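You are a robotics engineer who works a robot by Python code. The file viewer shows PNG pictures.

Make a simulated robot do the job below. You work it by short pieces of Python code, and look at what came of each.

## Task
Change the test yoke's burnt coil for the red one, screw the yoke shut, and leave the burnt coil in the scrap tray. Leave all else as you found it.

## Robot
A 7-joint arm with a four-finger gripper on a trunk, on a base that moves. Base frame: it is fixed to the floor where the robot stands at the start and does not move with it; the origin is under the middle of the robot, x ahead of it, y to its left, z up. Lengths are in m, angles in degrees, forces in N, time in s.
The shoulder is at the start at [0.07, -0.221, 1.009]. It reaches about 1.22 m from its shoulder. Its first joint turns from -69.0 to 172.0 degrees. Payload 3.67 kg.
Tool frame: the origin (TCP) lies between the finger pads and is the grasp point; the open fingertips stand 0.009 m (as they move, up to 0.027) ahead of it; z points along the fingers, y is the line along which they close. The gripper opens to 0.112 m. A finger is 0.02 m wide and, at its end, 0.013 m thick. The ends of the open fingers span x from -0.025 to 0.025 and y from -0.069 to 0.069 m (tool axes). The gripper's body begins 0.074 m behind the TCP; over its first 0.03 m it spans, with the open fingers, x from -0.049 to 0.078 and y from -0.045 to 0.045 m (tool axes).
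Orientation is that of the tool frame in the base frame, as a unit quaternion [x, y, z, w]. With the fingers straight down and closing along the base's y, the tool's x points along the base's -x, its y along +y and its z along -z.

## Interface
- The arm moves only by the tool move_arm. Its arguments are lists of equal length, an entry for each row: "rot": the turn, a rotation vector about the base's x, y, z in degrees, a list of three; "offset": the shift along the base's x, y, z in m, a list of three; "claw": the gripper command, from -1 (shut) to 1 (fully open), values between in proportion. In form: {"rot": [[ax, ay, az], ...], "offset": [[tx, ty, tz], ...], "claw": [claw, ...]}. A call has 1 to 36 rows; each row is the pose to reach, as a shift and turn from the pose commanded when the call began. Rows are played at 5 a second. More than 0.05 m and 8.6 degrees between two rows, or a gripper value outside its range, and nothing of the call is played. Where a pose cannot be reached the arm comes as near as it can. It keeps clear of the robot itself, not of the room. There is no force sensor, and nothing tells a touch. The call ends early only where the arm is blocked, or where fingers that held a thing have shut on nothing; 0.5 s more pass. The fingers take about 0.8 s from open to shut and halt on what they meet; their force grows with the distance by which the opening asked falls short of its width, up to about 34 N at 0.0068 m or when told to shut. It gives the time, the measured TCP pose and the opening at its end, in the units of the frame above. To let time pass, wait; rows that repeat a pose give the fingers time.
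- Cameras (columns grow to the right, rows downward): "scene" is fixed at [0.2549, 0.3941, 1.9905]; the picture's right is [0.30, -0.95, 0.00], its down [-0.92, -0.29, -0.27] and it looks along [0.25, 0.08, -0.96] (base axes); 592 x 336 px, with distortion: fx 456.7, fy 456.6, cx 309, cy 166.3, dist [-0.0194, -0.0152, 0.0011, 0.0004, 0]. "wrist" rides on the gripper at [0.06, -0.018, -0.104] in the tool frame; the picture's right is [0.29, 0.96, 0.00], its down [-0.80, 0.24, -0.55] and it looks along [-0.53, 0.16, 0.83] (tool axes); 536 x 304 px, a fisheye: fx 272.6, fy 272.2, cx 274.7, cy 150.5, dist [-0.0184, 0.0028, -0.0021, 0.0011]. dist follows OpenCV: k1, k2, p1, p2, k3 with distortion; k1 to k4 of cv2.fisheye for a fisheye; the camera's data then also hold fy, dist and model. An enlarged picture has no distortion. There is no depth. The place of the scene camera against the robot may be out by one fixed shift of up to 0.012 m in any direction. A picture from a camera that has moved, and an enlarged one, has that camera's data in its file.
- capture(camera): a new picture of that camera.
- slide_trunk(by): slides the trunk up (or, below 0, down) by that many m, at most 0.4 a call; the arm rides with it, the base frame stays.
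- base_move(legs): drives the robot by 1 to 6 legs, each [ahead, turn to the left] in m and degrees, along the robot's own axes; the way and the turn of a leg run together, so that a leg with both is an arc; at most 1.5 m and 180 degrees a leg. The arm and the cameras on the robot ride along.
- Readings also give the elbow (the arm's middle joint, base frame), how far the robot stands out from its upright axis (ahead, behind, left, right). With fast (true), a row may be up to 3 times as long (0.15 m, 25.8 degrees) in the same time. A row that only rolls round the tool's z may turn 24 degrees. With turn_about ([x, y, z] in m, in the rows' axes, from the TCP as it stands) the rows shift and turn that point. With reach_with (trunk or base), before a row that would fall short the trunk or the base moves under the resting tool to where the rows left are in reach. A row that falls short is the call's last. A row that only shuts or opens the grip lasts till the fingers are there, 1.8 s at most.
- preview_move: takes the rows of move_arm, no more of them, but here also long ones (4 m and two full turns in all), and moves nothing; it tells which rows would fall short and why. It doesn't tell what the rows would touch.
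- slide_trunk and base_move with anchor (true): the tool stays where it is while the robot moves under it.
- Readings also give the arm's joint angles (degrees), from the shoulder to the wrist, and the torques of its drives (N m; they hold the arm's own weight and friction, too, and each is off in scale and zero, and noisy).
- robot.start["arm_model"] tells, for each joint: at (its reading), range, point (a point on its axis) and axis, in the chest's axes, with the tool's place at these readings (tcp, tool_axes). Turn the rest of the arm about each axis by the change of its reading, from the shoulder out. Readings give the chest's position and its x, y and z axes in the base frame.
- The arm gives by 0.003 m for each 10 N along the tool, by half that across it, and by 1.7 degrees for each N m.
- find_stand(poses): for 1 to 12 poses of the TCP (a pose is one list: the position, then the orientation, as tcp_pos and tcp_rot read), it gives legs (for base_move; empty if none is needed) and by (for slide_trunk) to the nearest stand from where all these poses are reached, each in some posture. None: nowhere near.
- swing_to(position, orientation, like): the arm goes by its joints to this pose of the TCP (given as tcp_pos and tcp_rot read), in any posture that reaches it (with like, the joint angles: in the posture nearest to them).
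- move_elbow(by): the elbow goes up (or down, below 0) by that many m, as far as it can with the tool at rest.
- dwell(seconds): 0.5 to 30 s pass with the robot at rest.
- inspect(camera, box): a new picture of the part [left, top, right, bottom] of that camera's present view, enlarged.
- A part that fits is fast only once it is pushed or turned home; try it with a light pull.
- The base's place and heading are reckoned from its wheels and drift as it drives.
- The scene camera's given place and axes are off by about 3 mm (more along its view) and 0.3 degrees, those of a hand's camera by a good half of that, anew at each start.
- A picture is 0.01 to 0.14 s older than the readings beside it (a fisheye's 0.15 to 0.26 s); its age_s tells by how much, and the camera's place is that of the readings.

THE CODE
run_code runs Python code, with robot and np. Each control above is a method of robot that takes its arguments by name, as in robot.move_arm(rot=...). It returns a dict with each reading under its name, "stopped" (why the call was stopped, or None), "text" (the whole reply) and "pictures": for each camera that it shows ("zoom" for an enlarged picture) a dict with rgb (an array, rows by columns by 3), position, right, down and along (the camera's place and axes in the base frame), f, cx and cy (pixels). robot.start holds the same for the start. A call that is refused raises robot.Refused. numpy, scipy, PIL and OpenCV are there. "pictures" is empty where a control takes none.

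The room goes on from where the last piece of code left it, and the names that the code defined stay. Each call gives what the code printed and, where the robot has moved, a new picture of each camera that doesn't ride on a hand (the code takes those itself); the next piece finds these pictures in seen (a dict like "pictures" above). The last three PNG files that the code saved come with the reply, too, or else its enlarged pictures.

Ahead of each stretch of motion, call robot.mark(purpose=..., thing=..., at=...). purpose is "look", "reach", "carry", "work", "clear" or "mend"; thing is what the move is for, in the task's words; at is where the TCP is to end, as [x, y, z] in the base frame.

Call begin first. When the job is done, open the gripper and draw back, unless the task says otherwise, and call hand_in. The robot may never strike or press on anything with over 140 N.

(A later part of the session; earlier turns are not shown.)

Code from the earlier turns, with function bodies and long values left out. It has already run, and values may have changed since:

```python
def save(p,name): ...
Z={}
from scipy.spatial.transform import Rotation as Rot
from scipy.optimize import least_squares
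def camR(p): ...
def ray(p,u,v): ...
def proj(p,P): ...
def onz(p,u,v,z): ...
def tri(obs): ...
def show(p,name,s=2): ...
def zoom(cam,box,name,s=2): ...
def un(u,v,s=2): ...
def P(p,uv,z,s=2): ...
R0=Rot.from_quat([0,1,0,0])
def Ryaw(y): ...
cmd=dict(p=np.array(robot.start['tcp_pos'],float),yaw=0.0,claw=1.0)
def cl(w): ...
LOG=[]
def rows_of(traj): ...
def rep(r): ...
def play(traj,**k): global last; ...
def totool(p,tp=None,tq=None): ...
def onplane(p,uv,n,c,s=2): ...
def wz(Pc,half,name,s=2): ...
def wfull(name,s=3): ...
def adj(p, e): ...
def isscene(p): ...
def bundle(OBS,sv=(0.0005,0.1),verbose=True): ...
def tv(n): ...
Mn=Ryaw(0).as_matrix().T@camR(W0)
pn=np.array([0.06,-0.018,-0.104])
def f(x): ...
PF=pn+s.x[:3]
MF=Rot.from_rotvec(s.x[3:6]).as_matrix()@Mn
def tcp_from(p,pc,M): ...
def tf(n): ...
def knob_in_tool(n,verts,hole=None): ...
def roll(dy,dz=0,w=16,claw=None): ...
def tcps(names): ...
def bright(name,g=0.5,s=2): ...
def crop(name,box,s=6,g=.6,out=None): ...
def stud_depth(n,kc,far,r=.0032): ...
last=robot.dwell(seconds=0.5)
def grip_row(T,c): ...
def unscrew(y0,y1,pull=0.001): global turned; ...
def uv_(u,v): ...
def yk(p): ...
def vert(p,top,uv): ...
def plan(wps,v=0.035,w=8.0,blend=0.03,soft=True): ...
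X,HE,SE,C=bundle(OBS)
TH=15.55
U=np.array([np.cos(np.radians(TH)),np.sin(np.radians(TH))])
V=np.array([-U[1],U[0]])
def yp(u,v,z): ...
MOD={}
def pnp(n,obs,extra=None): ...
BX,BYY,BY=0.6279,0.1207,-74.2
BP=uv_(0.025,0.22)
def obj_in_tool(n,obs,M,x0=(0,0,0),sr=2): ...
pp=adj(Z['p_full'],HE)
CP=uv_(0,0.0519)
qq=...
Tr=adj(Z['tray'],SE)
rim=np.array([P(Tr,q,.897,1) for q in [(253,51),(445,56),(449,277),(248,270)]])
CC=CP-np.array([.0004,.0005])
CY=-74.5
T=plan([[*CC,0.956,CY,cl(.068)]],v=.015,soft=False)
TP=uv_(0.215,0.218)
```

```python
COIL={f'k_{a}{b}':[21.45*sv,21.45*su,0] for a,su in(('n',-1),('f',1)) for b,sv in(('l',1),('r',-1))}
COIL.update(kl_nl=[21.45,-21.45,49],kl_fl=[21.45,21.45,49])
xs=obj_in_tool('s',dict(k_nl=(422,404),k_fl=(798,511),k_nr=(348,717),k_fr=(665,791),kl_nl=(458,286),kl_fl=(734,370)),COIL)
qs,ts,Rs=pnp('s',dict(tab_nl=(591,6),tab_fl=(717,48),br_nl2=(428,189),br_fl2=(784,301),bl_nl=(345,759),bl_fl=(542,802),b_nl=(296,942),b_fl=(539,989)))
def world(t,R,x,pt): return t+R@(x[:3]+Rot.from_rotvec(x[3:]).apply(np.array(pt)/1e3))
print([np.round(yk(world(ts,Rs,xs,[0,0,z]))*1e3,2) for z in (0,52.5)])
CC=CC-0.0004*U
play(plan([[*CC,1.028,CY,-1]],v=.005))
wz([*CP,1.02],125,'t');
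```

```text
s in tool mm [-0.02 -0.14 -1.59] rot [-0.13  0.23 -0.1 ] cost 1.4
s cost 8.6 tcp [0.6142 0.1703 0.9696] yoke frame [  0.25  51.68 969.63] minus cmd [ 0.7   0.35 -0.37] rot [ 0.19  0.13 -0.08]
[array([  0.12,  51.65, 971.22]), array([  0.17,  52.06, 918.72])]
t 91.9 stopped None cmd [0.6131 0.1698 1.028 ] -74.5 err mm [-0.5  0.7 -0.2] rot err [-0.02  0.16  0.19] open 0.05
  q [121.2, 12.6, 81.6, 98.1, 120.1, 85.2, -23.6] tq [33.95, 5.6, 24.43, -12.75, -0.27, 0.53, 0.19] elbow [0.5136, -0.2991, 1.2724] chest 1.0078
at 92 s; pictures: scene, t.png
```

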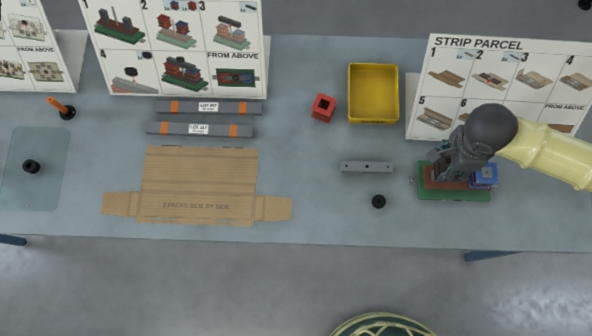

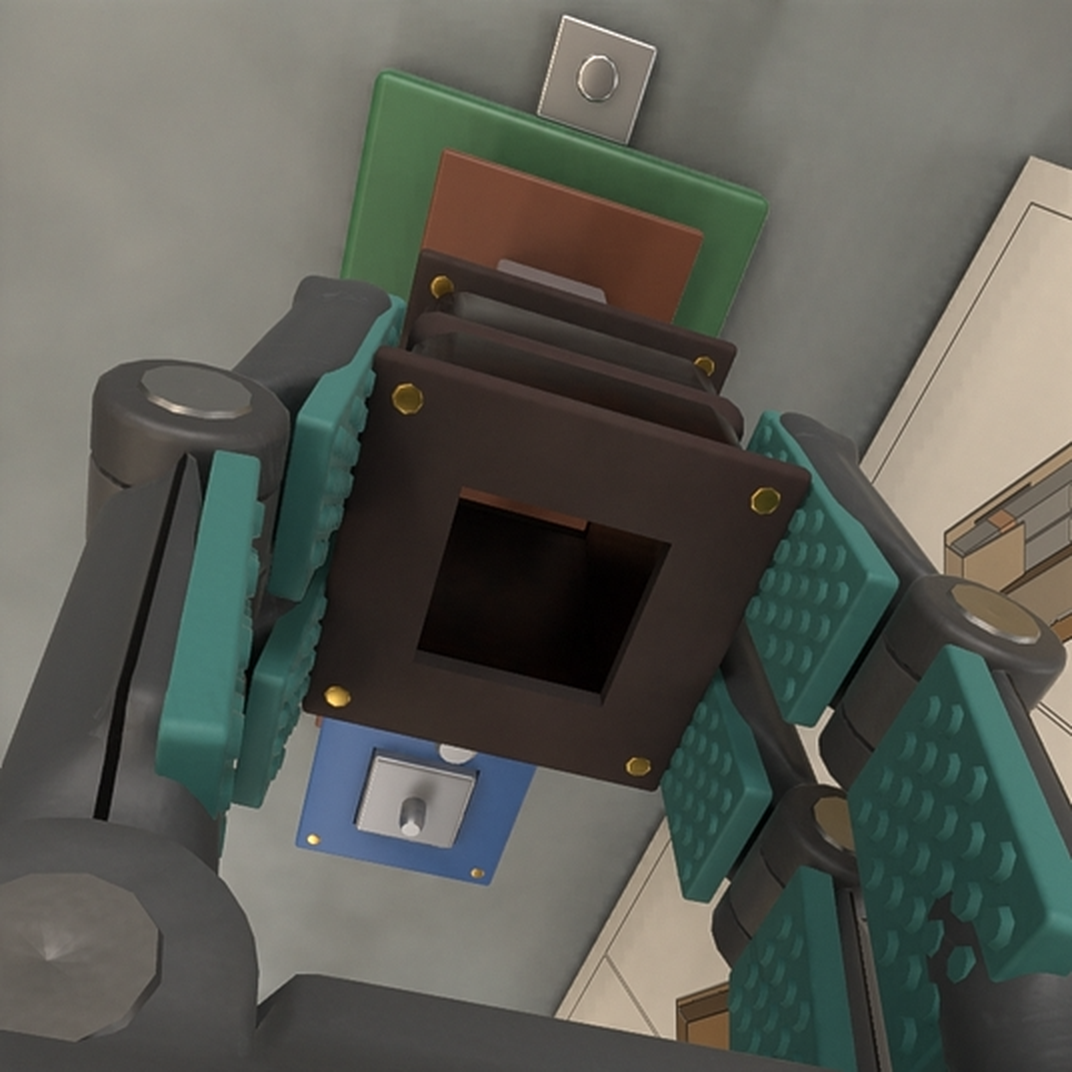

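```python
MOD['pinR']=yp(0,-51.9,968.4);MOD['pinL']=yp(0,51.9,968.4)
xt=obj_in_tool('t',dict(k_nl=(408,398),k_fl=(765,501),k_nr=(337,696),k_fr=(638,766),kl_nl=(442,286),kl_fl=(704,366)),COIL)
qt,tt,Rt=pnp('t',dict(tab_nl=(563,15),tab_fl=(657,47),br_nl2=(444,151),br_fl2=(703,232),b_nr=(314,839),b_fr=(477,873),pinR=(411,828)))
print([np.round(yk(world(tt,Rt,xt,[0,0,z]))*1e3,2) for z in (0,52.5)])
T=plan([[*uv_(0,0.056),1.045,CY,-1],[*uv_(0.09,0.195),1.03,CY,-1],[*TP,0.995,CY,-1],[*TP,0.93,CY,-1]],v=.03,blend=.04,soft=False).tolist()+[[*TP,z,CY,-1] for z in (.922,.918,.916,.915)]
print(robot.preview_move(**rows_of(T))['text'])
play(T)
wfull('u_full');print(tcp_from(Z['u_full'],pn,Mn)[0])
```

```text
t in tool mm [ 0.04 -0.13 -1.67] rot [-0.08  0.29  0.01] cost 1.4
t cost 7.6 tcp [0.6136 0.1701 1.0275] yoke frame [  -0.37   51.74 1027.54] minus cmd [ 0.47  0.36 -0.46] rot [-0.02  0.07 -0.15]
[array([  -0.5 ,   51.78, 1029.21]), array([ -0.48,  52.05, 976.71])]
every row is in reach
t 95.6 stopped None cmd [0.7765 0.3881 0.915 ] -74.5 err mm [0.1 0.8 1.3] rot err [-0.02  0.16  0.19] open 0.05
  q [107.3, -18.0, 76.5, 48.2, 114.8, 87.5, -41.8] tq [37.47, 11.31, 17.68, -10.77, -0.42, 0.58, 0.19] elbow [0.533, -0.0258, 1.1431] chest 1.0079
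cam in tool [ 0.0596 -0.0186 -0.1037] [-0.5321  0.1584  0.8317] [ 0.2841  0.9587 -0.001 ]
[0.776  0.3881 0.9161]
at 96 s; pictures: scene, u_full.png
```

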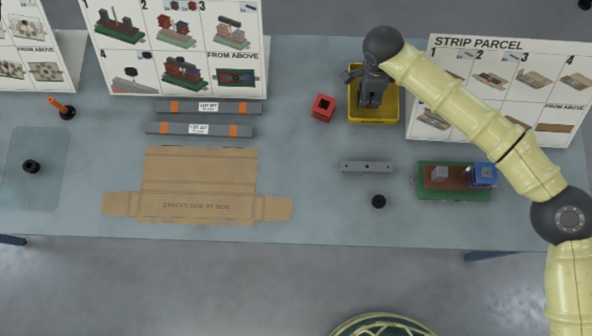

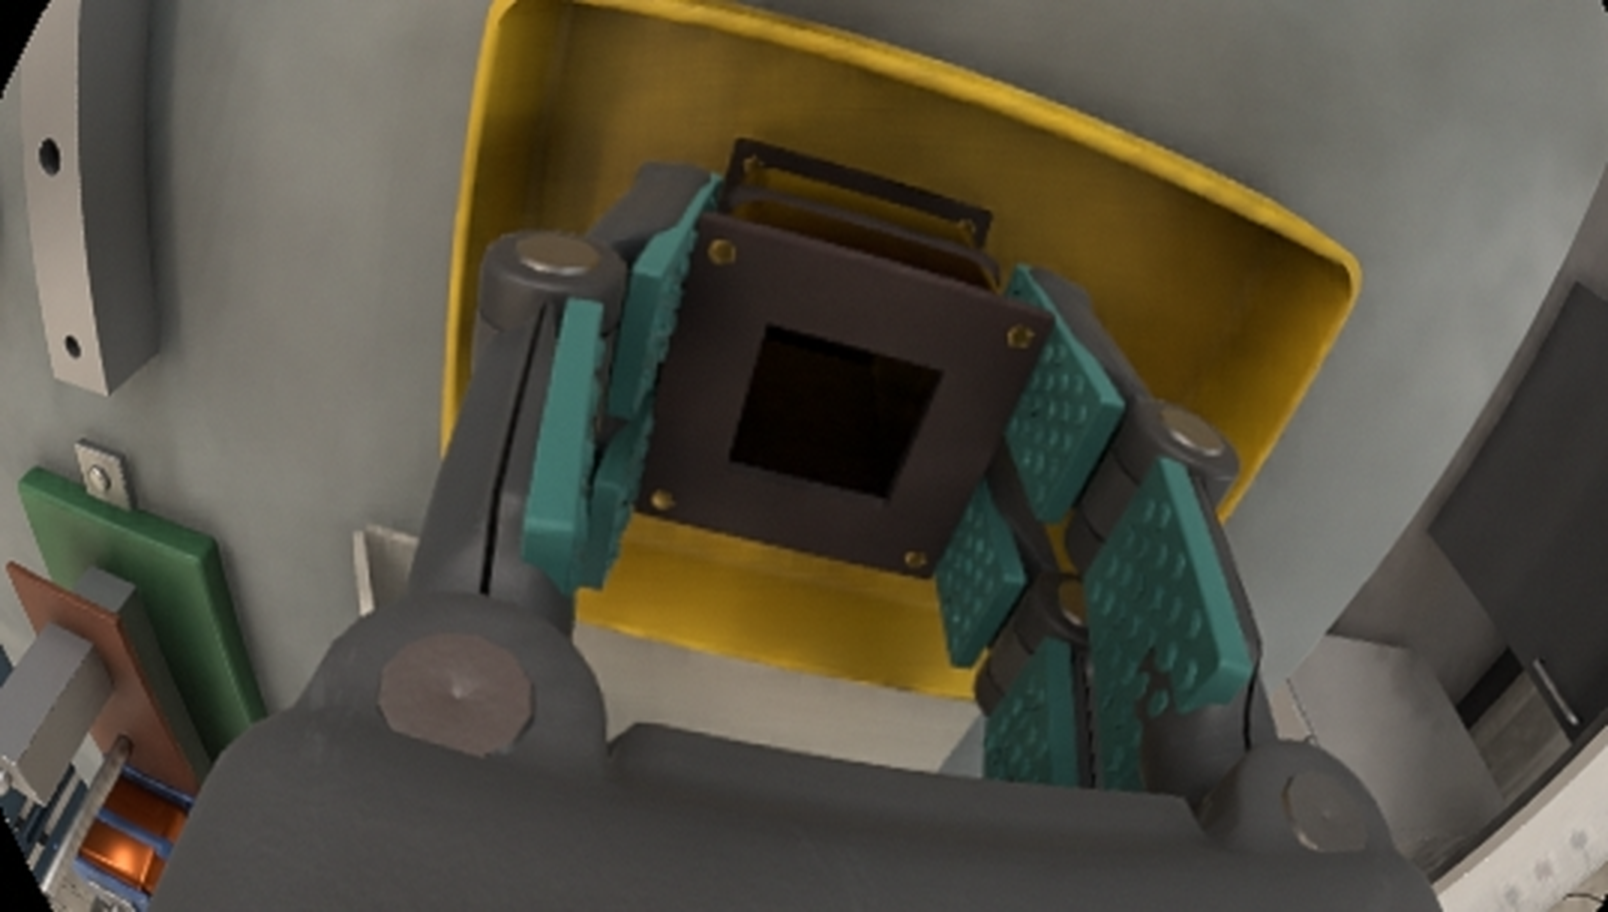

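```python
Rc=adj(Z['red'],SE)
rv=np.array([P(Rc,q,.9158) for q in [(526,169),(709,242),(632,412),(448,339)]]);RP=rv.mean(0)[:2]
ang=[np.degrees(np.arctan2(*(rv[i]-rv[i-1])[[1,0]]))%90 for i in range(4)];print(RP,ang,[np.linalg.norm(rv[i]-rv[i-1]) for i in range(4)],yk(rv.mean(0)))
RY=np.mean(ang)-180
robot.mark(purpose='clear',thing="burnt coil",at=[*TP,0.97])
play(grip_row(None,cl(.074)))
robot.mark(purpose='reach',thing="red coil",at=[*RP,0.914])
play(plan([[*TP,0.975,CY,cl(.074)],[*RP,0.98,RY,cl(.074)],[*RP,0.95,RY,cl(.074)]],v=.03,blend=.022))
wz([*RP,0.91],110,'v');
```

```text
[0.711  0.4873] [np.float64(84.06764929521333), np.float64(83.85458182181083), np.float64(83.81492480327259), np.float64(84.18873498776628)] [np.float64(0.042823665215397065), np.float64(0.0426660352324493), np.float64(0.04257564568801152), np.float64(0.042478039857539576)] [0.1785 0.3312 0.9158]
t 96.4 stopped None cmd [0.7765 0.3881 0.915 ] -74.5 err mm [ 0.2  0.8 -0.4] rot err [-0.02  0.16  0.19] open 0.0735
  q [107.2, -17.9, 76.4, 48.4, 114.8, 87.3, -41.7] tq [37.5, 11.6, 17.99, -10.27, -0.36, 0.48, 0.2] elbow [0.5336, -0.0297, 1.1425] chest 1.0078
t 97.9 stopped None cmd [0.711  0.4873 0.95  ] -96.0 err mm [ 45.4 -71.8  24.2] rot err [ 0.09  0.08 16.  ] open 0.0735
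  q [110.7, -21.3, 78.7, 43.7, 116.9, 91.4, -36.7] tq [35.89, 14.97, 16.95, -10.83, -0.3, 0.5, 0.17] elbow [0.5151, 0.0029, 1.1708] chest 1.0089
at 98 s; pictures: scene, v.png
```

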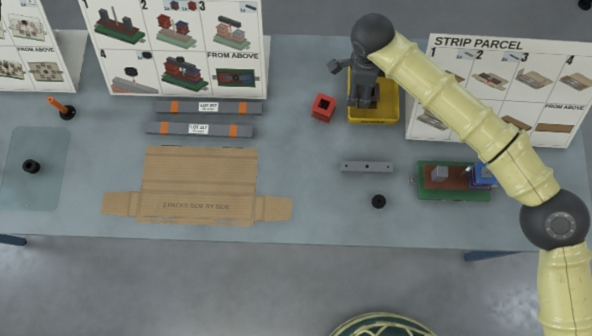

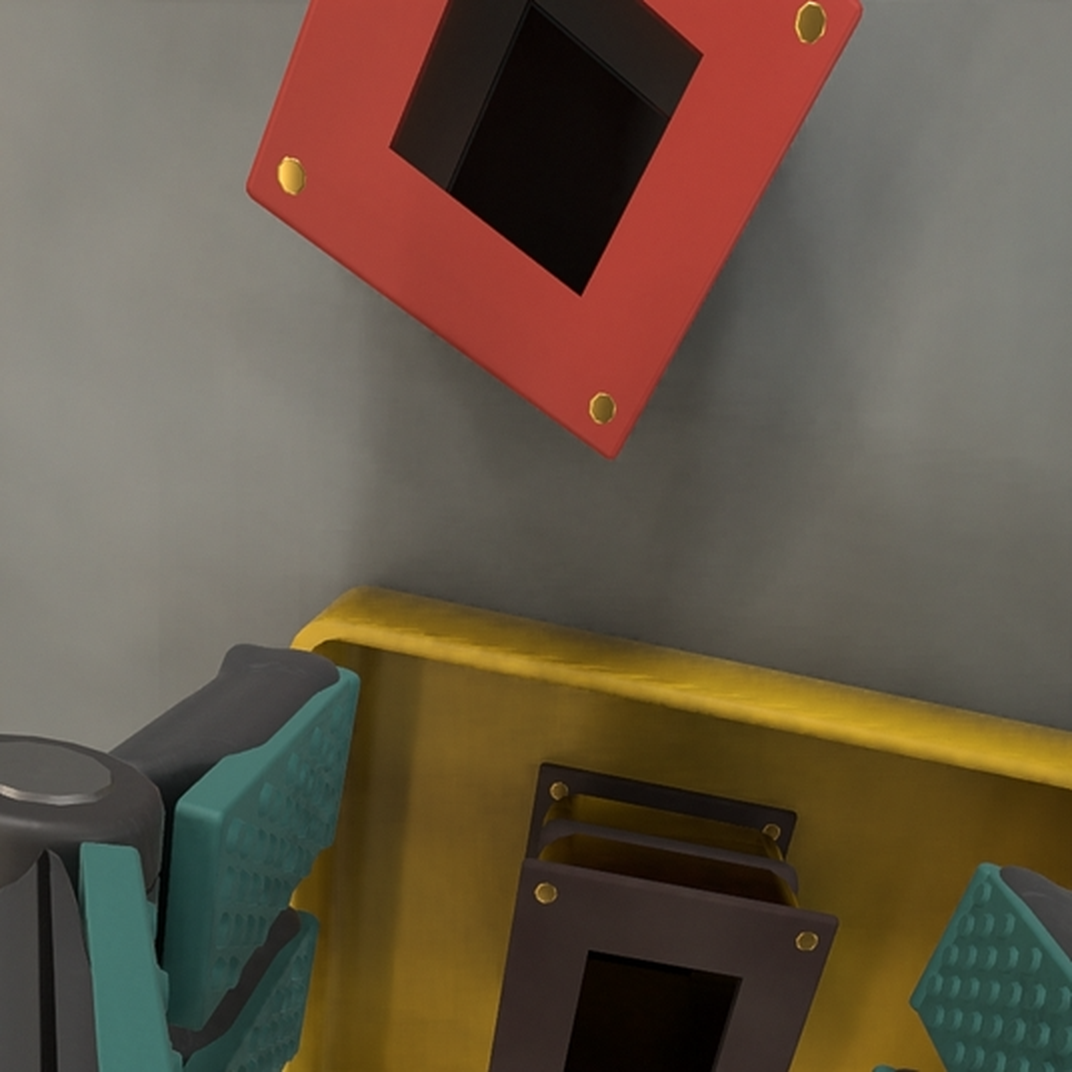

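```python
print(last['text'])
t,Rt_=tcp_from(Z['v'],pn,Mn);print(t,(Rot.from_matrix(Rt_)*R0.inv()).as_rotvec(degrees=True))
cmd.update(p=np.array([*TP,.915]),yaw=CY);Tp=plan([[*TP,0.975,CY,cl(.074)],[*RP,0.98,RY,cl(.074)],[*RP,0.95,RY,cl(.074)]],v=.03,blend=.022);print(Tp)
cmd.update(p=t.copy(),yaw=float((Rot.from_matrix(Rt_)*R0.inv()).as_rotvec(degrees=True)[2]))
T=plan([[*RP,0.975,RY,cl(.074)],[*RP,0.914,RY,cl(.074)]],v=.03,blend=.022)
print(robot.preview_move(**rows_of(T))['text'])
print(robot.find_stand(poses=[[*RP,z,*Ryaw(RY).as_quat()] for z in (.914,.98)]+[[*CC,.956,*Ryaw(CY).as_quat()]])['text'])
```

```text
time_s: 97.9
tcp_pos: [0.7564, 0.4155, 0.9742]
tcp_rot: [0.643, 0.766, 0.0, -0.001]
opening: 0.0735
joint angles: [110.7, -21.3, 78.7, 43.7, 116.9, 91.4, -36.7]
joint torques: [35.89, 14.97, 16.95, -10.83, -0.3, 0.5, 0.17]
elbow: [0.5151, 0.0029, 1.1708]
out of reach, approached as far as the arm can: row 5 (row 5: the arm would meet the robot's body; short by 0.026 m and 5.0 degrees)
joints allow a turn about the tool's z of: [30.0, -130.0]
trunk travel left (down, up): [-0.457, 0.383]
robot x, y, heading: [0.0009, -0.0037, -0.1]
stands out: [0.818, 0.28, 0.499, 0.308]
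chest position: [-0.0001, 0.0, 1.0089]
chest axes: [[1.0, -0.0001, -0.0002], [0.0001, 1.0, -0.0002], [0.0002, 0.0002, 1.0]]
[0.7565 0.4143 0.9754] [ -0.0546   0.1366 -79.932 ]
[[  0.7765   0.3881   0.9255 -74.5      0.3214]
 [  0.7765   0.3881   0.9465 -74.5      0.3214]
 [  0.7727   0.3937   0.9709 -75.7287   0.3214]
 [  0.7589   0.4147   0.9763 -80.2829   0.3214]
 [  0.7444   0.4366   0.9774 -85.0326   0.3214]
 [  0.73     0.4585   0.9786 -89.7824   0.3214]
 [  0.7156   0.4803   0.9776 -94.5065   0.3214]
 [  0.711    0.4873   0.9605 -96.0185   0.3214]
 [  0.711    0.4873   0.9516 -96.0185   0.3214]
 [  0.711    0.4873   0.95   -96.0185   0.3214]]
would fall short: row 1, 2, 3, 4, 5, 6, 7, 8 (row 1: the arm would meet the robot's body; short by 0.005 m and 1.0 degrees; no clear posture reaches the last pose from here; it does with the base 0.2 m ahead and 0.0 to the left; it does with the tool turned by [15.0, -2.0, 0.0] degrees about the base axes; with reach_with the robot looks for a place from which the rows are in reach)
legs: [[0.0, 45.0], [0.2121, 0.0], [0.0, -45.0]]
by: 0.0
at 98 s; pictures: scene
```

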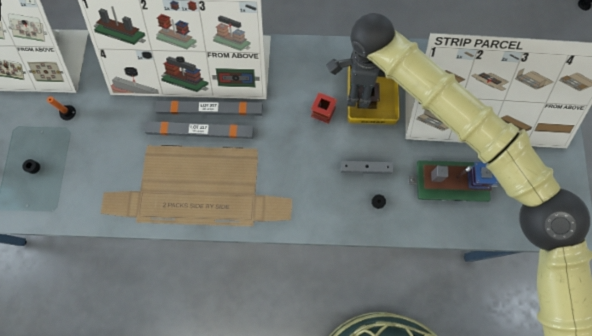

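```python
robot.mark(purpose='reach',thing="red coil",at=[*RP,0.914])
last=robot.base_move(legs=[[0,14]],anchor=True);print(last['text'])
w=robot.capture(camera='wrist')['pictures']['wrist'];t,Rt_=tcp_from(w,pn,Mn);rv_=(Rot.from_matrix(Rt_)*R0.inv()).as_rotvec(degrees=True);print(t,rv_)
cmd.update(p=t.copy(),yaw=float(rv_[2]))
T=plan([[*RP,0.975,RY,cl(.074)],[*RP,0.914,RY,cl(.074)]],v=.03,blend=.022)
print(robot.preview_move(**rows_of(T))['text'])
wz([*RP,0.91],110,'w');print(robot.capture(camera='scene')['pictures']['scene']['position'])
```

```text
time_s: 100.7
tcp_pos: [0.7577, 0.4138, 0.9745]
tcp_rot: [0.643, 0.766, 0.0, -0.002]
opening: 0.0735
joint angles: [112.1, -1.6, 74.8, 59.9, 117.1, 88.2, -27.9]
joint torques: [39.41, 6.16, 19.96, -11.06, -0.27, 0.53, 0.2]
elbow: [0.5787, -0.0343, 1.1955]
trunk travel left (down, up): [-0.457, 0.383]
robot x, y, heading: [0.003, 0.0003, 14.0]
stands out: [0.895, 0.28, 0.308, 0.3]
chest position: [-0.0, -0.0004, 1.0088]
chest axes: [[0.9706, 0.2408, -0.0002], [-0.2408, 0.9706, 0.0003], [0.0003, -0.0002, 1.0]]
[0.758  0.4134 0.9745] [  0.0604   0.1901 -80.1202]
every row is in reach
[0.2549 0.3941 1.9905]
at 101 s; pictures: scene, w.png
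```

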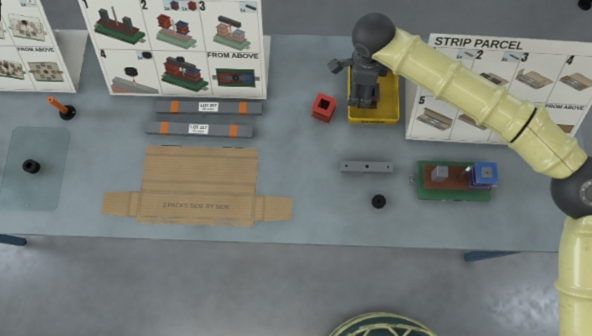

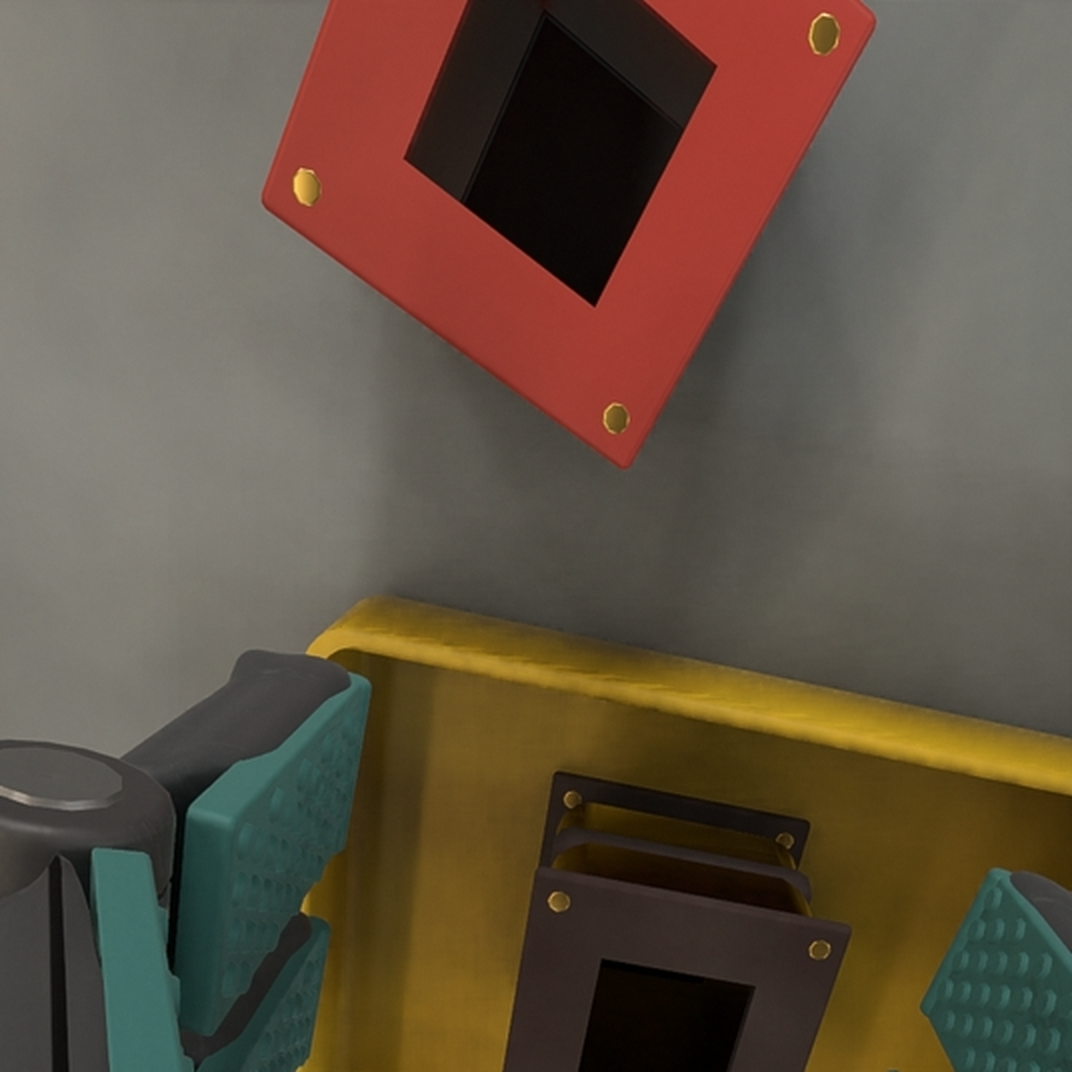

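```python
def play(traj,**k):
    global last
    for i in range(0,len(traj),36):
        T=traj[i:i+36]
        r=robot.move_arm(**rows_of(T),**k)
        cmd['p']=np.array(T[-1][:3],float);cmd['yaw']=float(T[-1][3]);cmd['claw']=float(T[-1][4])
        last=r;LOG.append((dict(cmd),r));rep(r)
        if r['stopped'] or 'out of reach' in r['text']: print(r['text']);raise RuntimeError('stopped')
    return r
for n,pts in dict(v=[(291,175),(810,22),(602,408)],w=[(306,186),(823,34),(616,418)]).items():
    a=np.array([P(adj(Z[n],HE),q,.9158) for q in pts]);print(n,(a[0]+a[1])/2,np.linalg.norm(a[0]-a[1])/2**.5,np.degrees(np.arctan2(*(a[1]-a[0])[[1,0]]))-135)
RP=((a[0]+a[1])/2)[:2]
play(plan([[*RP,0.975,RY,cl(.074)],[*RP,0.948,RY,cl(.074)]],v=.03,blend=.022))
wz([*RP,0.91],110,'x');
```

```text
v [0.7096 0.4881 0.9158] 0.04251810871557096 -95.81405453322404
w [0.712  0.4871 0.9158] 0.042267682106653215 -95.99246679019461
t 102.5 stopped None cmd [0.712  0.4871 0.948 ] -96.0 err mm [-0.   0.5  0.4] rot err [-0.07  0.25  0.1 ] open 0.0735
  q [111.2, -9.5, 73.6, 55.3, 118.7, 86.5, -9.5] tq [38.31, 9.66, 19.12, -11.72, -0.3, 0.5, 0.15] elbow [0.5576, 0.0357, 1.1824] chest 1.0089
at 103 s; pictures: scene, x.png
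```

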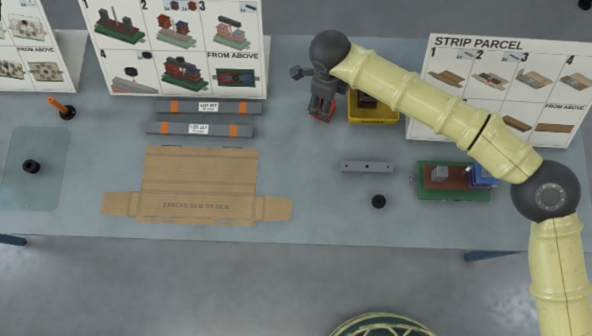

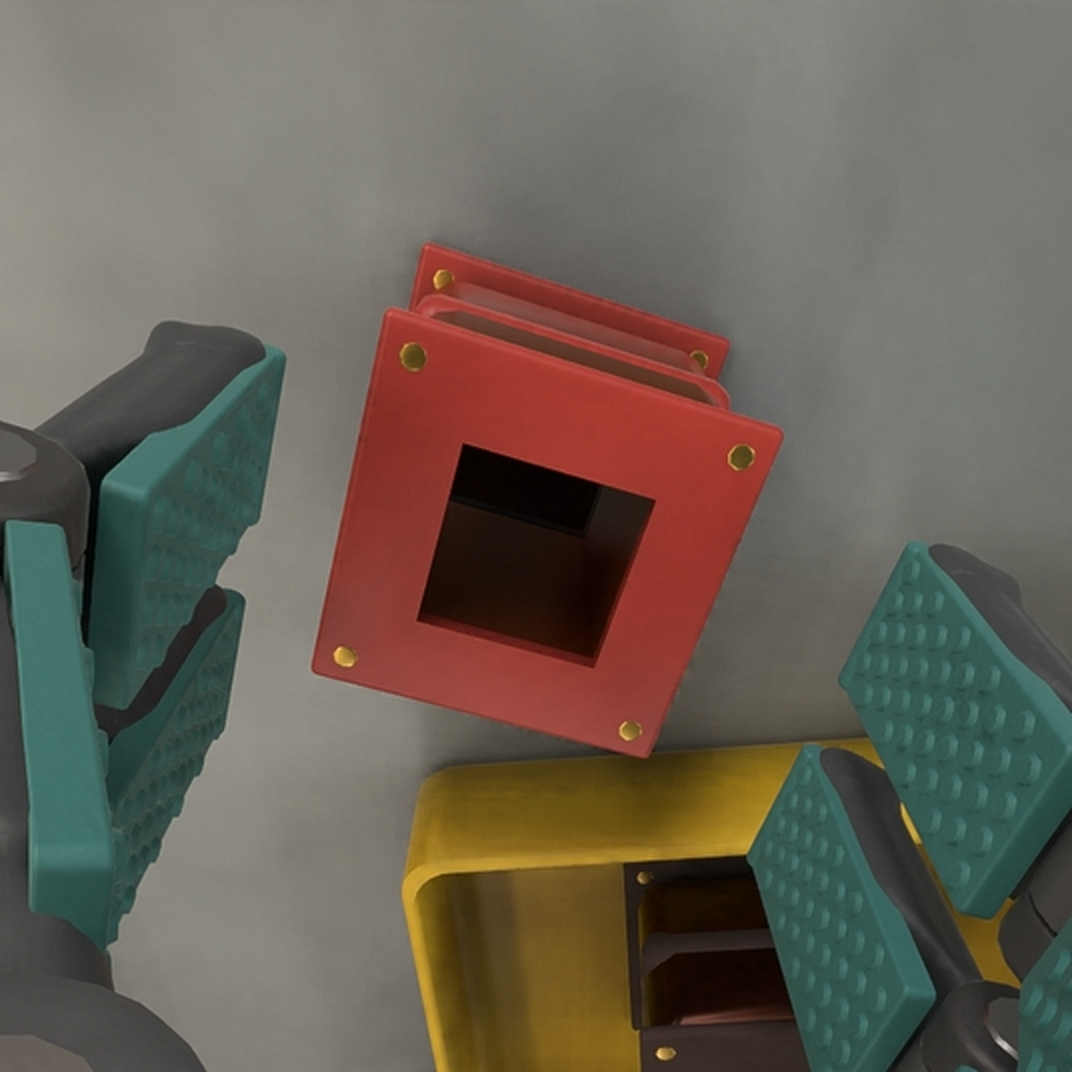

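```python
xx=obj_in_tool('x',dict(k_nl=(413,356),k_fl=(741,457),k_nr=(344,656),k_fr=(630,731),kl_nl=(443,279)),COIL,x0=(0,0,.03),sr=.3)
tgt=cmd['p']+Ryaw(RY).apply(xx[:3]-[0,0,-.0016]);print(tgt)
assert np.linalg.norm(tgt[:2]-RP)<.004 and abs(tgt[2]-.914)<.003
RY2=RY-np.degrees(xx[5])
T=plan([[*tgt,RY2,cl(.068)]],v=.015,soft=False)
play(np.vstack([T,grip_row(T,-1)]))
wz([*RP,0.91],120,'y');
```

```text
x in tool mm [ 2.94 -3.13 34.53] rot [-0.04  0.13  0.07] cost 1.1
[0.7092 0.4903 0.9119]
Traceback (most recent call last):
  File "code51", line 3, in <module>
    assert np.linalg.norm(tgt[:2]-RP)<.004 and abs(tgt[2]-.914)<.003
           ^^^^^^^^^^^^^^^^^^^^^^^^^^^^^^^^^^^^^^^^^^^^^^^^^^^^^^^^^
AssertionError
at 103 s; pictures: none, as the robot has not moved
```

```python
print(tcp_from(Z['x'],pn,Mn)[0],last['text'])
px=adj(Z['x'],HE)
for z in(.9158,.9135):
    a=np.array([P(px,q,z) for q in [(413,356),(741,457),(630,731),(344,656)]]);print(a.mean(0),[np.linalg.norm(a[i]-a[i-1]) for i in range(4)])
print('burnt rivet',P(px,(666,1054),.918),P(adj(Z['w'],HE),(558,901),.918),P(adj(Z['v'],HE),(545,892),.918),np.array([.776,.3881])+.02145*(V-U))
zoom('scene',[275,80,375,136],'red2');
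```

```text
[0.7121 0.4877 0.9497] time_s: 102.5
tcp_pos: [0.712, 0.4876, 0.9484]
tcp_rot: [0.743, 0.67, -0.002, -0.001]
opening: 0.0735
joint angles: [111.2, -9.5, 73.6, 55.3, 118.7, 86.5, -9.5]
joint torques: [38.31, 9.66, 19.12, -11.72, -0.3, 0.5, 0.15]
elbow: [0.5576, 0.0357, 1.1824]
joints allow a turn about the tool's z of: [190.0, -160.0]
trunk travel left (down, up): [-0.457, 0.383]
robot x, y, heading: [0.003, 0.0003, 14.0]
stands out: [0.871, 0.28, 0.391, 0.3]
chest position: [-0.0, -0.0002, 1.0089]
chest axes: [[0.9707, 0.2404, -0.0003], [-0.2404, 0.9707, 0.0], [0.0003, 0.0001, 1.0]]
[0.7096 0.4911 0.9158] [np.float64(0.042715241488373454), np.float64(0.04268725410795653), np.float64(0.04273648865571956), np.float64(0.04282963896557087)]
[0.7097 0.4901 0.9135] [np.float64(0.04342604956991806), np.float64(0.0433975964621522), np.float64(0.04344765030329206), np.float64(0.04354235069200821)]
burnt rivet [0.7506 0.4039 0.918 ] [0.7516 0.4015 0.918 ] [0.7497 0.4024 0.918 ] [0.7496 0.403 ]
at 103 s; pictures: red2.png
```

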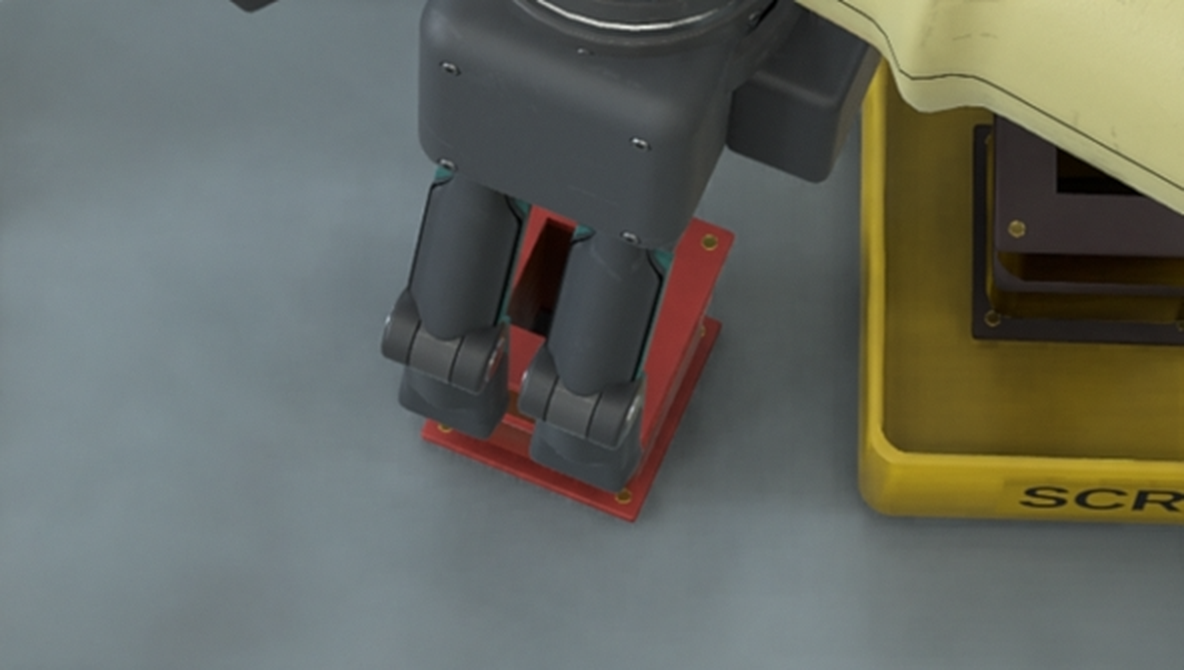

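```python
RY2=RY-np.degrees(xx[5]);tgt[2]=0.9128
T=plan([[*tgt,RY2,cl(.068)]],v=.015,soft=False)
play(np.vstack([T,grip_row(T,-1)]))
wz([*RP,0.91],120,'y');print(tcp_from(Z['y'],pn,Mn)[0])
```

```text
t 104.9 stopped None cmd [0.7092 0.4903 0.9128] -96.1 err mm [-0.1  2.4 -0.9] rot err [-0.06  0.41  0.17] open 0.0499
  q [109.2, -9.6, 72.6, 56.5, 117.6, 84.3, -8.5] tq [39.72, 9.99, 19.98, -11.45, -0.42, 0.43, 0.21] elbow [0.5591, 0.0376, 1.1639] chest 1.0088
[0.7087 0.4916 0.9123]
at 105 s; pictures: scene, y.png
```

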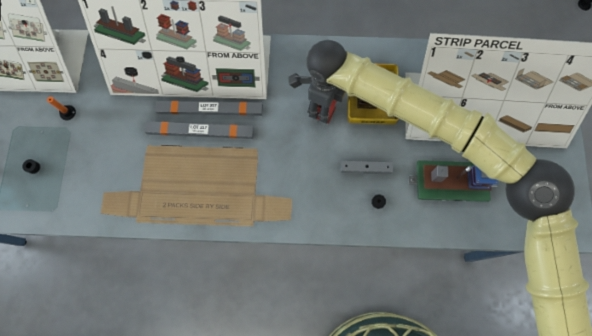

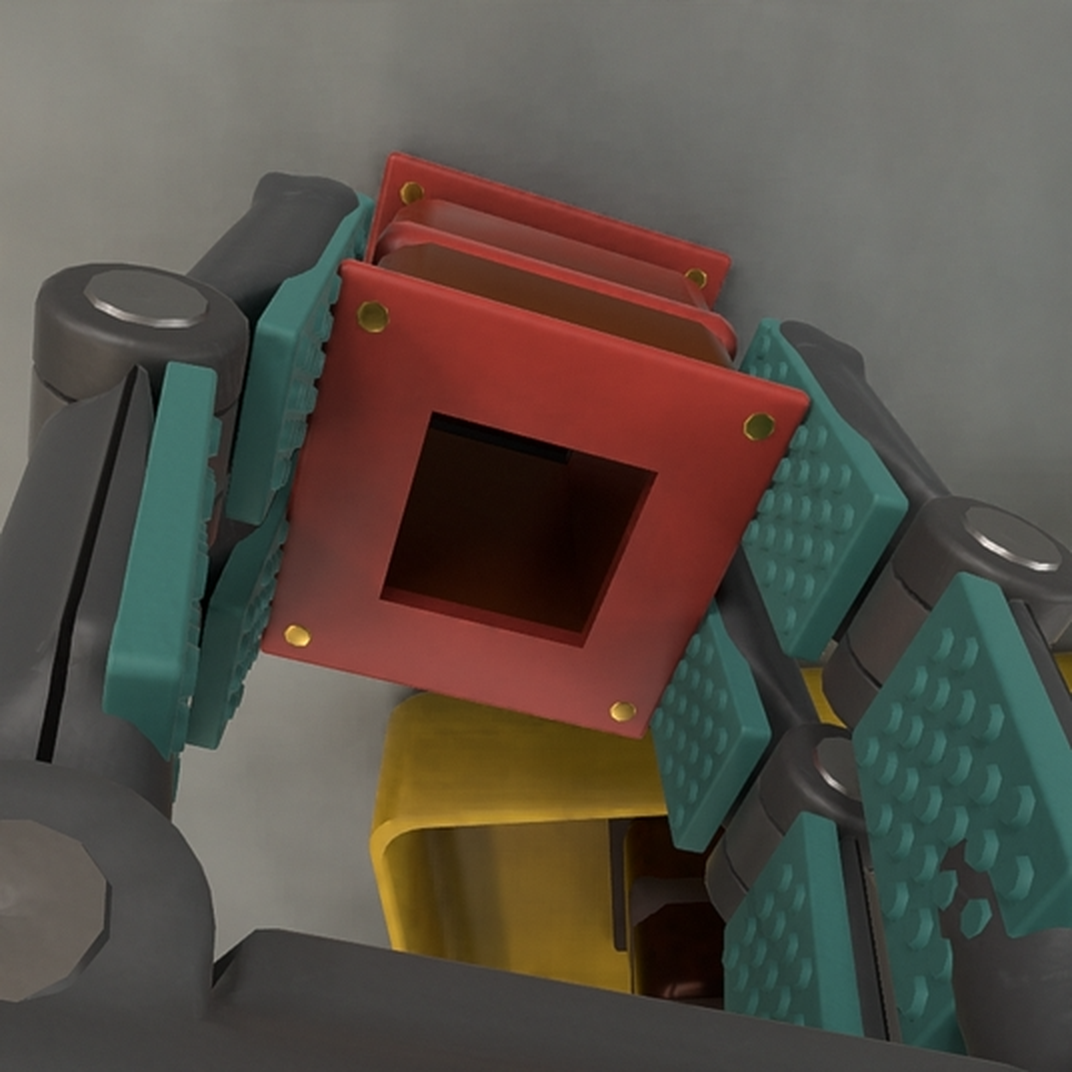

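```python
xy=obj_in_tool('y',dict(k_nl=(373,316),k_fl=(759,426),k_nr=(297,635),k_fr=(623,711),kl_nl=(412,193),kl_fl=(696,279)),COIL)
robot.mark(purpose='carry',thing="red coil",at=[*CC,0.955])
T=plan([[tgt[0],tgt[1],0.985,RY2,-1],[*uv_(0.04,0.16),1.05,CY,-1],[*CC,1.052,CY,-1],[*CC,1.027,CY,-1]],v=.03,blend=.04)
print(robot.preview_move(**rows_of(T))['text'])
play(T)
wz([*CP,1.02],125,'z');zoom('scene',[405,147,505,203],'y6');
```

```text
y in tool mm [-1.1  -0.24 -1.86] rot [-0.39  0.21 -0.08] cost 2.7
every row is in reach
t 108.8 stopped None cmd [0.6131 0.1698 1.027 ] -74.5 err mm [-0.7  0.3  2.5] rot err [ 0.07  0.09 -0.06] open 0.0499
  q [123.0, 28.2, 78.1, 106.2, 119.0, 86.6, -17.5] tq [32.78, -3.03, 24.42, -12.54, -0.36, 0.46, 0.18] elbow [0.5649, -0.3083, 1.2615] chest 1.0087
at 109 s; pictures: scene, z.png, y6.png
```

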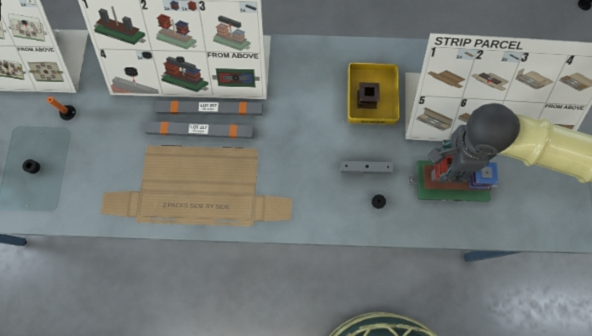

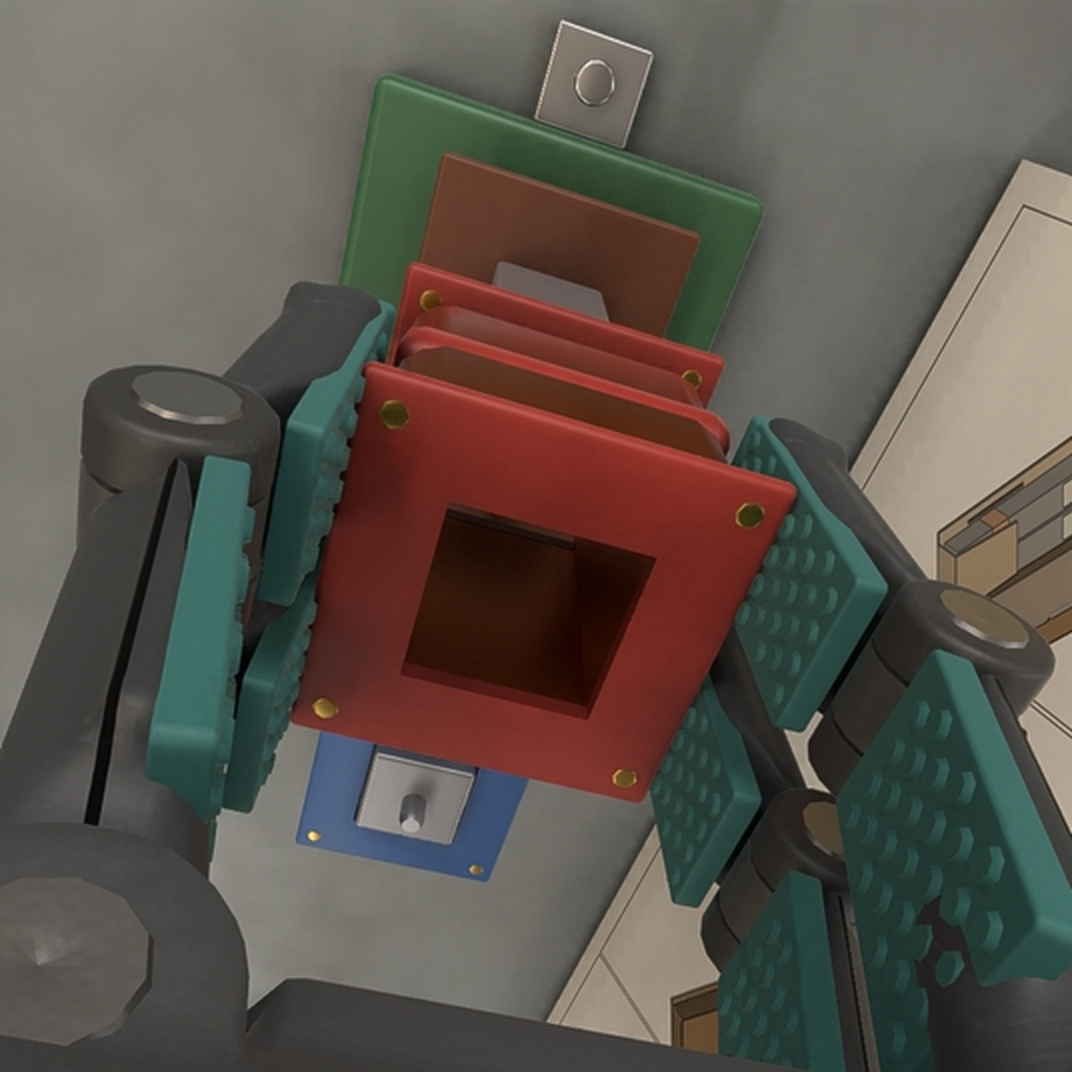

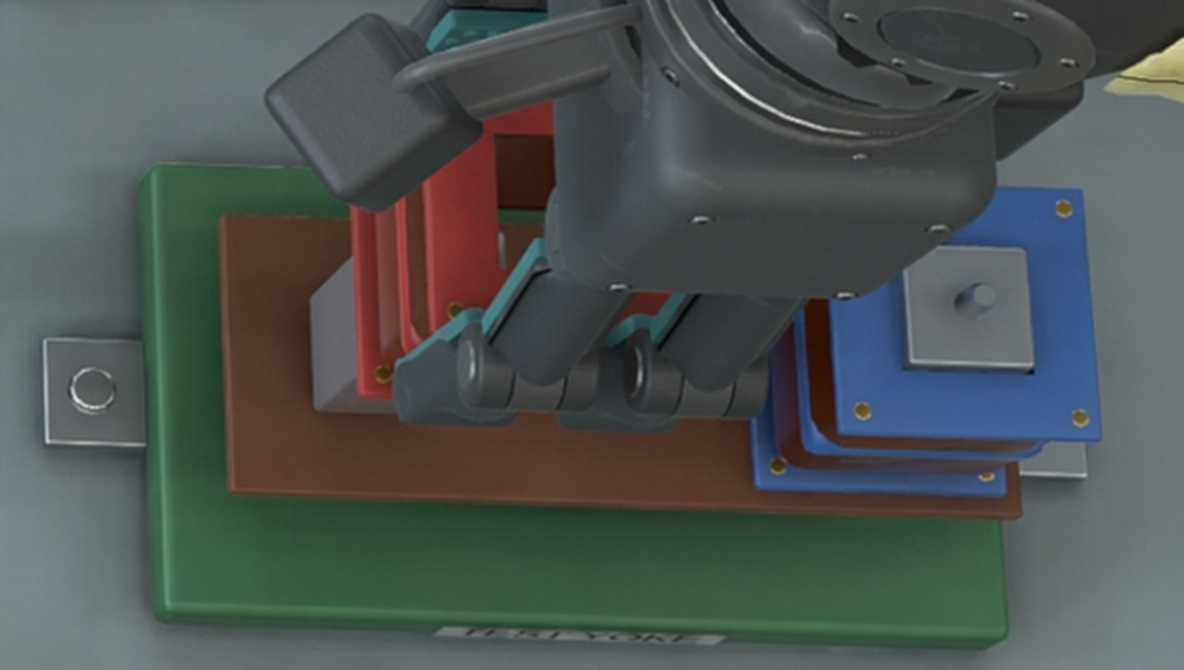

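```python
def pnp(n,obs):
    p=Z[n];t0,R0_=tcp_from(p,pn,Mn);Xs=np.array([MOD[k] for k in obs]);uv=np.array([un(*v) for v in obs.values()])
    def cam(x):
        Rt=Rot.from_rotvec(x[3:]).as_matrix()@R0_;q=dict(p);q['position']=t0+x[:3]+Rt@PF;q['right'],q['down'],q['along']=(Rt@MF).T;return q,t0+x[:3],Rt
    s=least_squares(lambda x:np.r_[(proj(cam(x)[0],Xs)-uv).ravel()/.5,x[:3]/[.004,.004,.001],x[3:]/np.radians([.15,.15,.4])],np.zeros(6),x_scale=1e-3)
    q,t,Rt=cam(s.x);c=p['cmd']
    print(n,'cost',round(s.cost*2,1),'tcp',t,'yoke frame',np.round(yk(t)*1e3,2),'minus cmd',np.round((t-c['p'])*1e3,2),'cam minus cmd',np.round((t0-c['p'])*1e3,2),'rot',np.round((Rot.from_matrix(Rt)*Ryaw(c['yaw']).inv()).as_rotvec(degrees=True),2))
    return q,t,Rt
def relrot(R,x): return np.round((Rot.from_matrix(R)*Rot.from_rotvec(x[3:])*Ryaw(TH-90).inv()).as_rotvec(degrees=True),2)
xz=obj_in_tool('z',dict(k_nl=(394,413),k_fl=(749,515),k_nr=(324,708),k_fr=(624,778),kl_nl=(430,300),kl_fl=(691,379)),COIL)
qz,tz,Rz=pnp('z',dict(tab_nl=(561,21),tab_fl=(654,52),br_nl2=(443,154),br_fl2=(700,235),b_nr=(314,836),b_fr=(476,870),pinR=(411,824)))
print([np.round(yk(world(tz,Rz,xz,[0,0,z]))*1e3,2) for z in (0,52.5)],relrot(Rz,xz),'ref',relrot(Rt,xt),relrot(Rs,xs))
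e=CP-world(tz,Rz,xz,[0,0,52.5])[:2];dy=-relrot(Rz,xz)[2];print(e,dy)
assert np.linalg.norm(e)<.006
play(plan([[*(cmd['p'][:2]+e),1.0135-(tz[2]-1.027),cmd['yaw']+dy,-1]],v=.006))
wz([*CP,1.0],125,'z2');
```

```text
z in tool mm [-1.07 -0.33 -1.89] rot [-0.33  0.2  -0.05] cost 2.4
z cost 7.7 tcp [0.6123 0.1686 1.0301] yoke frame [  -2.04   50.64 1030.12] minus cmd [-0.84 -1.15  3.12] cam minus cmd [-0.52 -0.37  1.41] rot [ 0.08  0.19 -0.23]
[array([  -2.36,   49.56, 1032.01]), array([ -2.21,  49.87, 979.51])] [ 0.36 -0.08 -0.24] ref [ 0.29  0.07 -0.21] [ 0.44  0.06 -0.03]
[0.0016 0.0026] 0.24
t 110.2 stopped None cmd [0.6147 0.1723 1.0104] -74.3 err mm [-2.   1.3  1. ] rot err [ 0.07  0.09 -0.3 ] open 0.0499
  q [122.1, 27.9, 77.4, 106.7, 118.0, 85.3, -17.2] tq [32.99, -2.94, 24.47, -12.48, -0.28, 0.51, 0.19] elbow [0.5693, -0.3068, 1.2565] chest 1.0087
at 110 s; pictures: scene, z2.png
```

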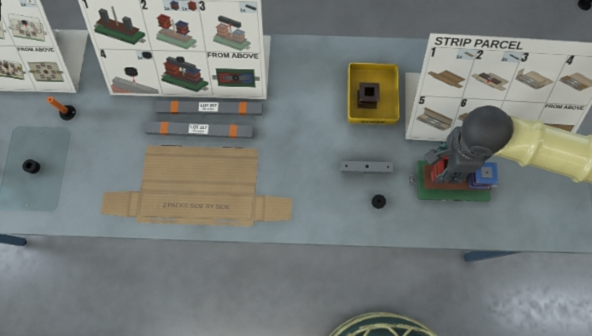

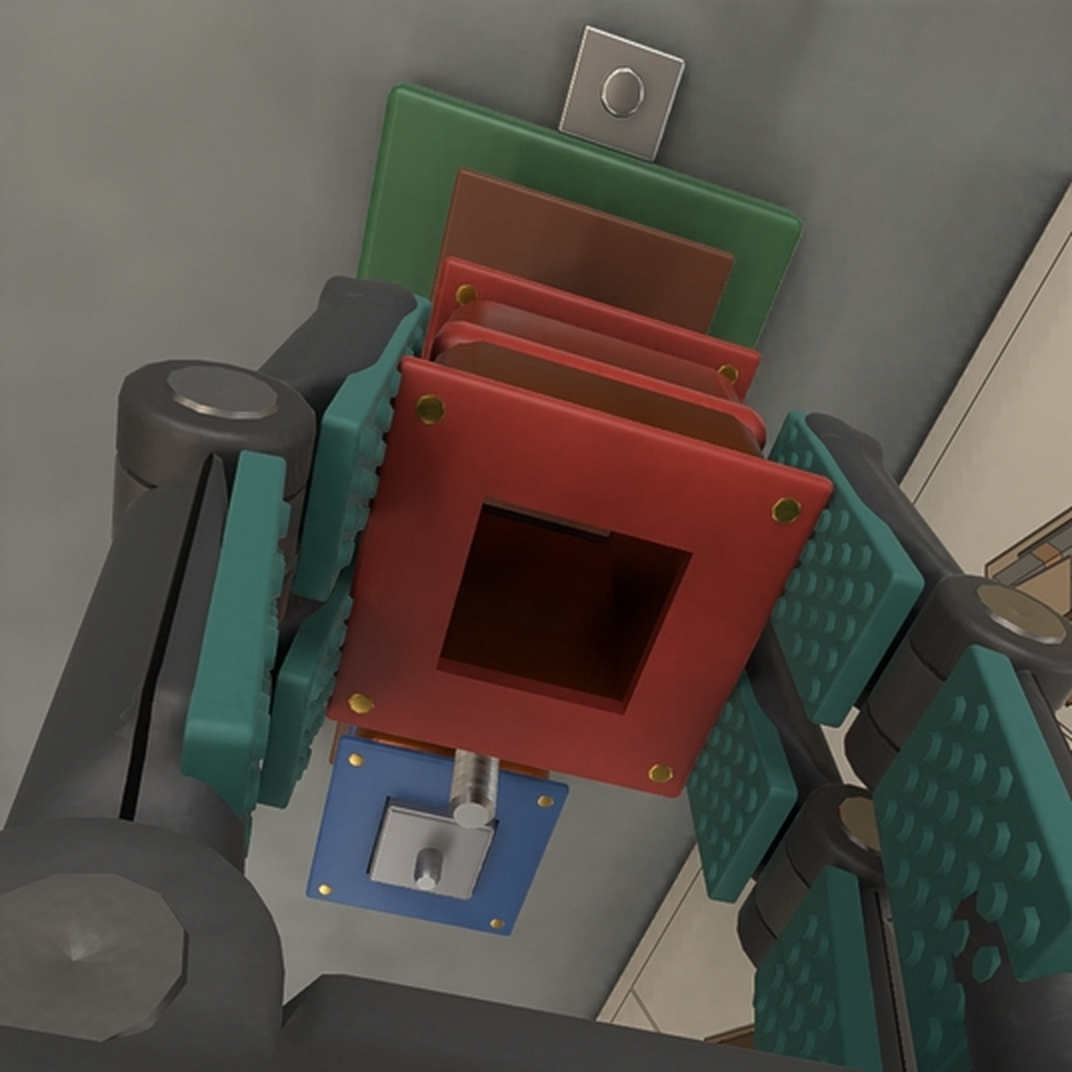

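```python
xz=obj_in_tool('z2',dict(k_nl=(430,409),k_fl=(786,510),k_nr=(360,704),k_fr=(660,774),kl_nl=(466,295),kl_fl=(728,374)),COIL)
qz,tz,Rz=pnp('z2',dict(tab_nl=(586,26),tab_fl=(685,60),br_nl2=(460,169),br_fl2=(735,255),b_nr=(324,889),b_fr=(497,923),b_nl=(356,760),b_fl=(545,801),pinR=(426,884),stud=(471,814)))
print([np.round(yk(world(tz,Rz,xz,[0,0,z]))*1e3,2) for z in (0,52.5)],relrot(Rz,xz))
# leg centre from the fixed camera, against the blue leg
y5=adj(Z['y5'],SE);y6=adj(Z['y6'],SE)
print([np.round(yk(P(y5,q,.96))*1e3,1) for q in [(379,228),(385,349),(509,352)]],[np.round(yk(P(y6,q,.96))*1e3,1) for q in [(1026,248),(1033,368),(910,365)]],[np.round(yk(P(y6,q,.9044))*1e3,1) for q in [(310,296),(314,411)]])
```

```text
z2 in tool mm [-1.12 -0.28 -1.95] rot [-0.35  0.24 -0.09] cost 3.4
z2 cost 10.7 tcp [0.6136 0.1715 1.0127] yoke frame [   0.06   53.02 1012.65] minus cmd [-1.04 -0.85  2.27] cam minus cmd [-1.02  1.05  1.57] rot [ 0.25  0.13 -0.34]
[array([  -0.22,   51.89, 1014.6 ]), array([  0.05,  52.36, 962.1 ])] [ 0.57 -0.14 -0.07]
[array([ 12.3,  64.2, 960. ]), array([-12.5,  64.1, 960. ]), array([-12.4,  39.6, 960. ])] [array([ 12.1, -64.1, 960. ]), array([-12.5, -63.6, 960. ]), array([-12.6, -39.3, 960. ])] [array([ 13. ,  63.4, 904.4]), array([-11.7,  63.6, 904.4])]
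at 110 s; pictures: none, as the robot has not moved
```

```python
IC=cmd['p'][:2]-0.0003*V;IY=cmd['yaw']
play(plan([[*IC,1.0015,IY,-1]],v=.002,soft=False))
wz([*CP,0.99],125,'z3');print(tcp_from(Z['z3'],pn,Mn)[0]-cmd['p'])
```

```text
t 112.0 stopped None cmd [0.6148 0.1721 1.0015] -74.3 err mm [-1.2  0.3  0.4] rot err [ 0.21  0.27 -0.21] open 0.0499
  q [121.6, 28.0, 77.0, 107.2, 117.5, 84.7, -17.0] tq [32.92, -3.5, 24.22, -13.14, -0.69, 0.62, 0.19] elbow [0.5681, -0.3075, 1.2486] chest 1.0087
[-0.0007 -0.0006  0.0011]
at 112 s; pictures: scene, z3.png
```

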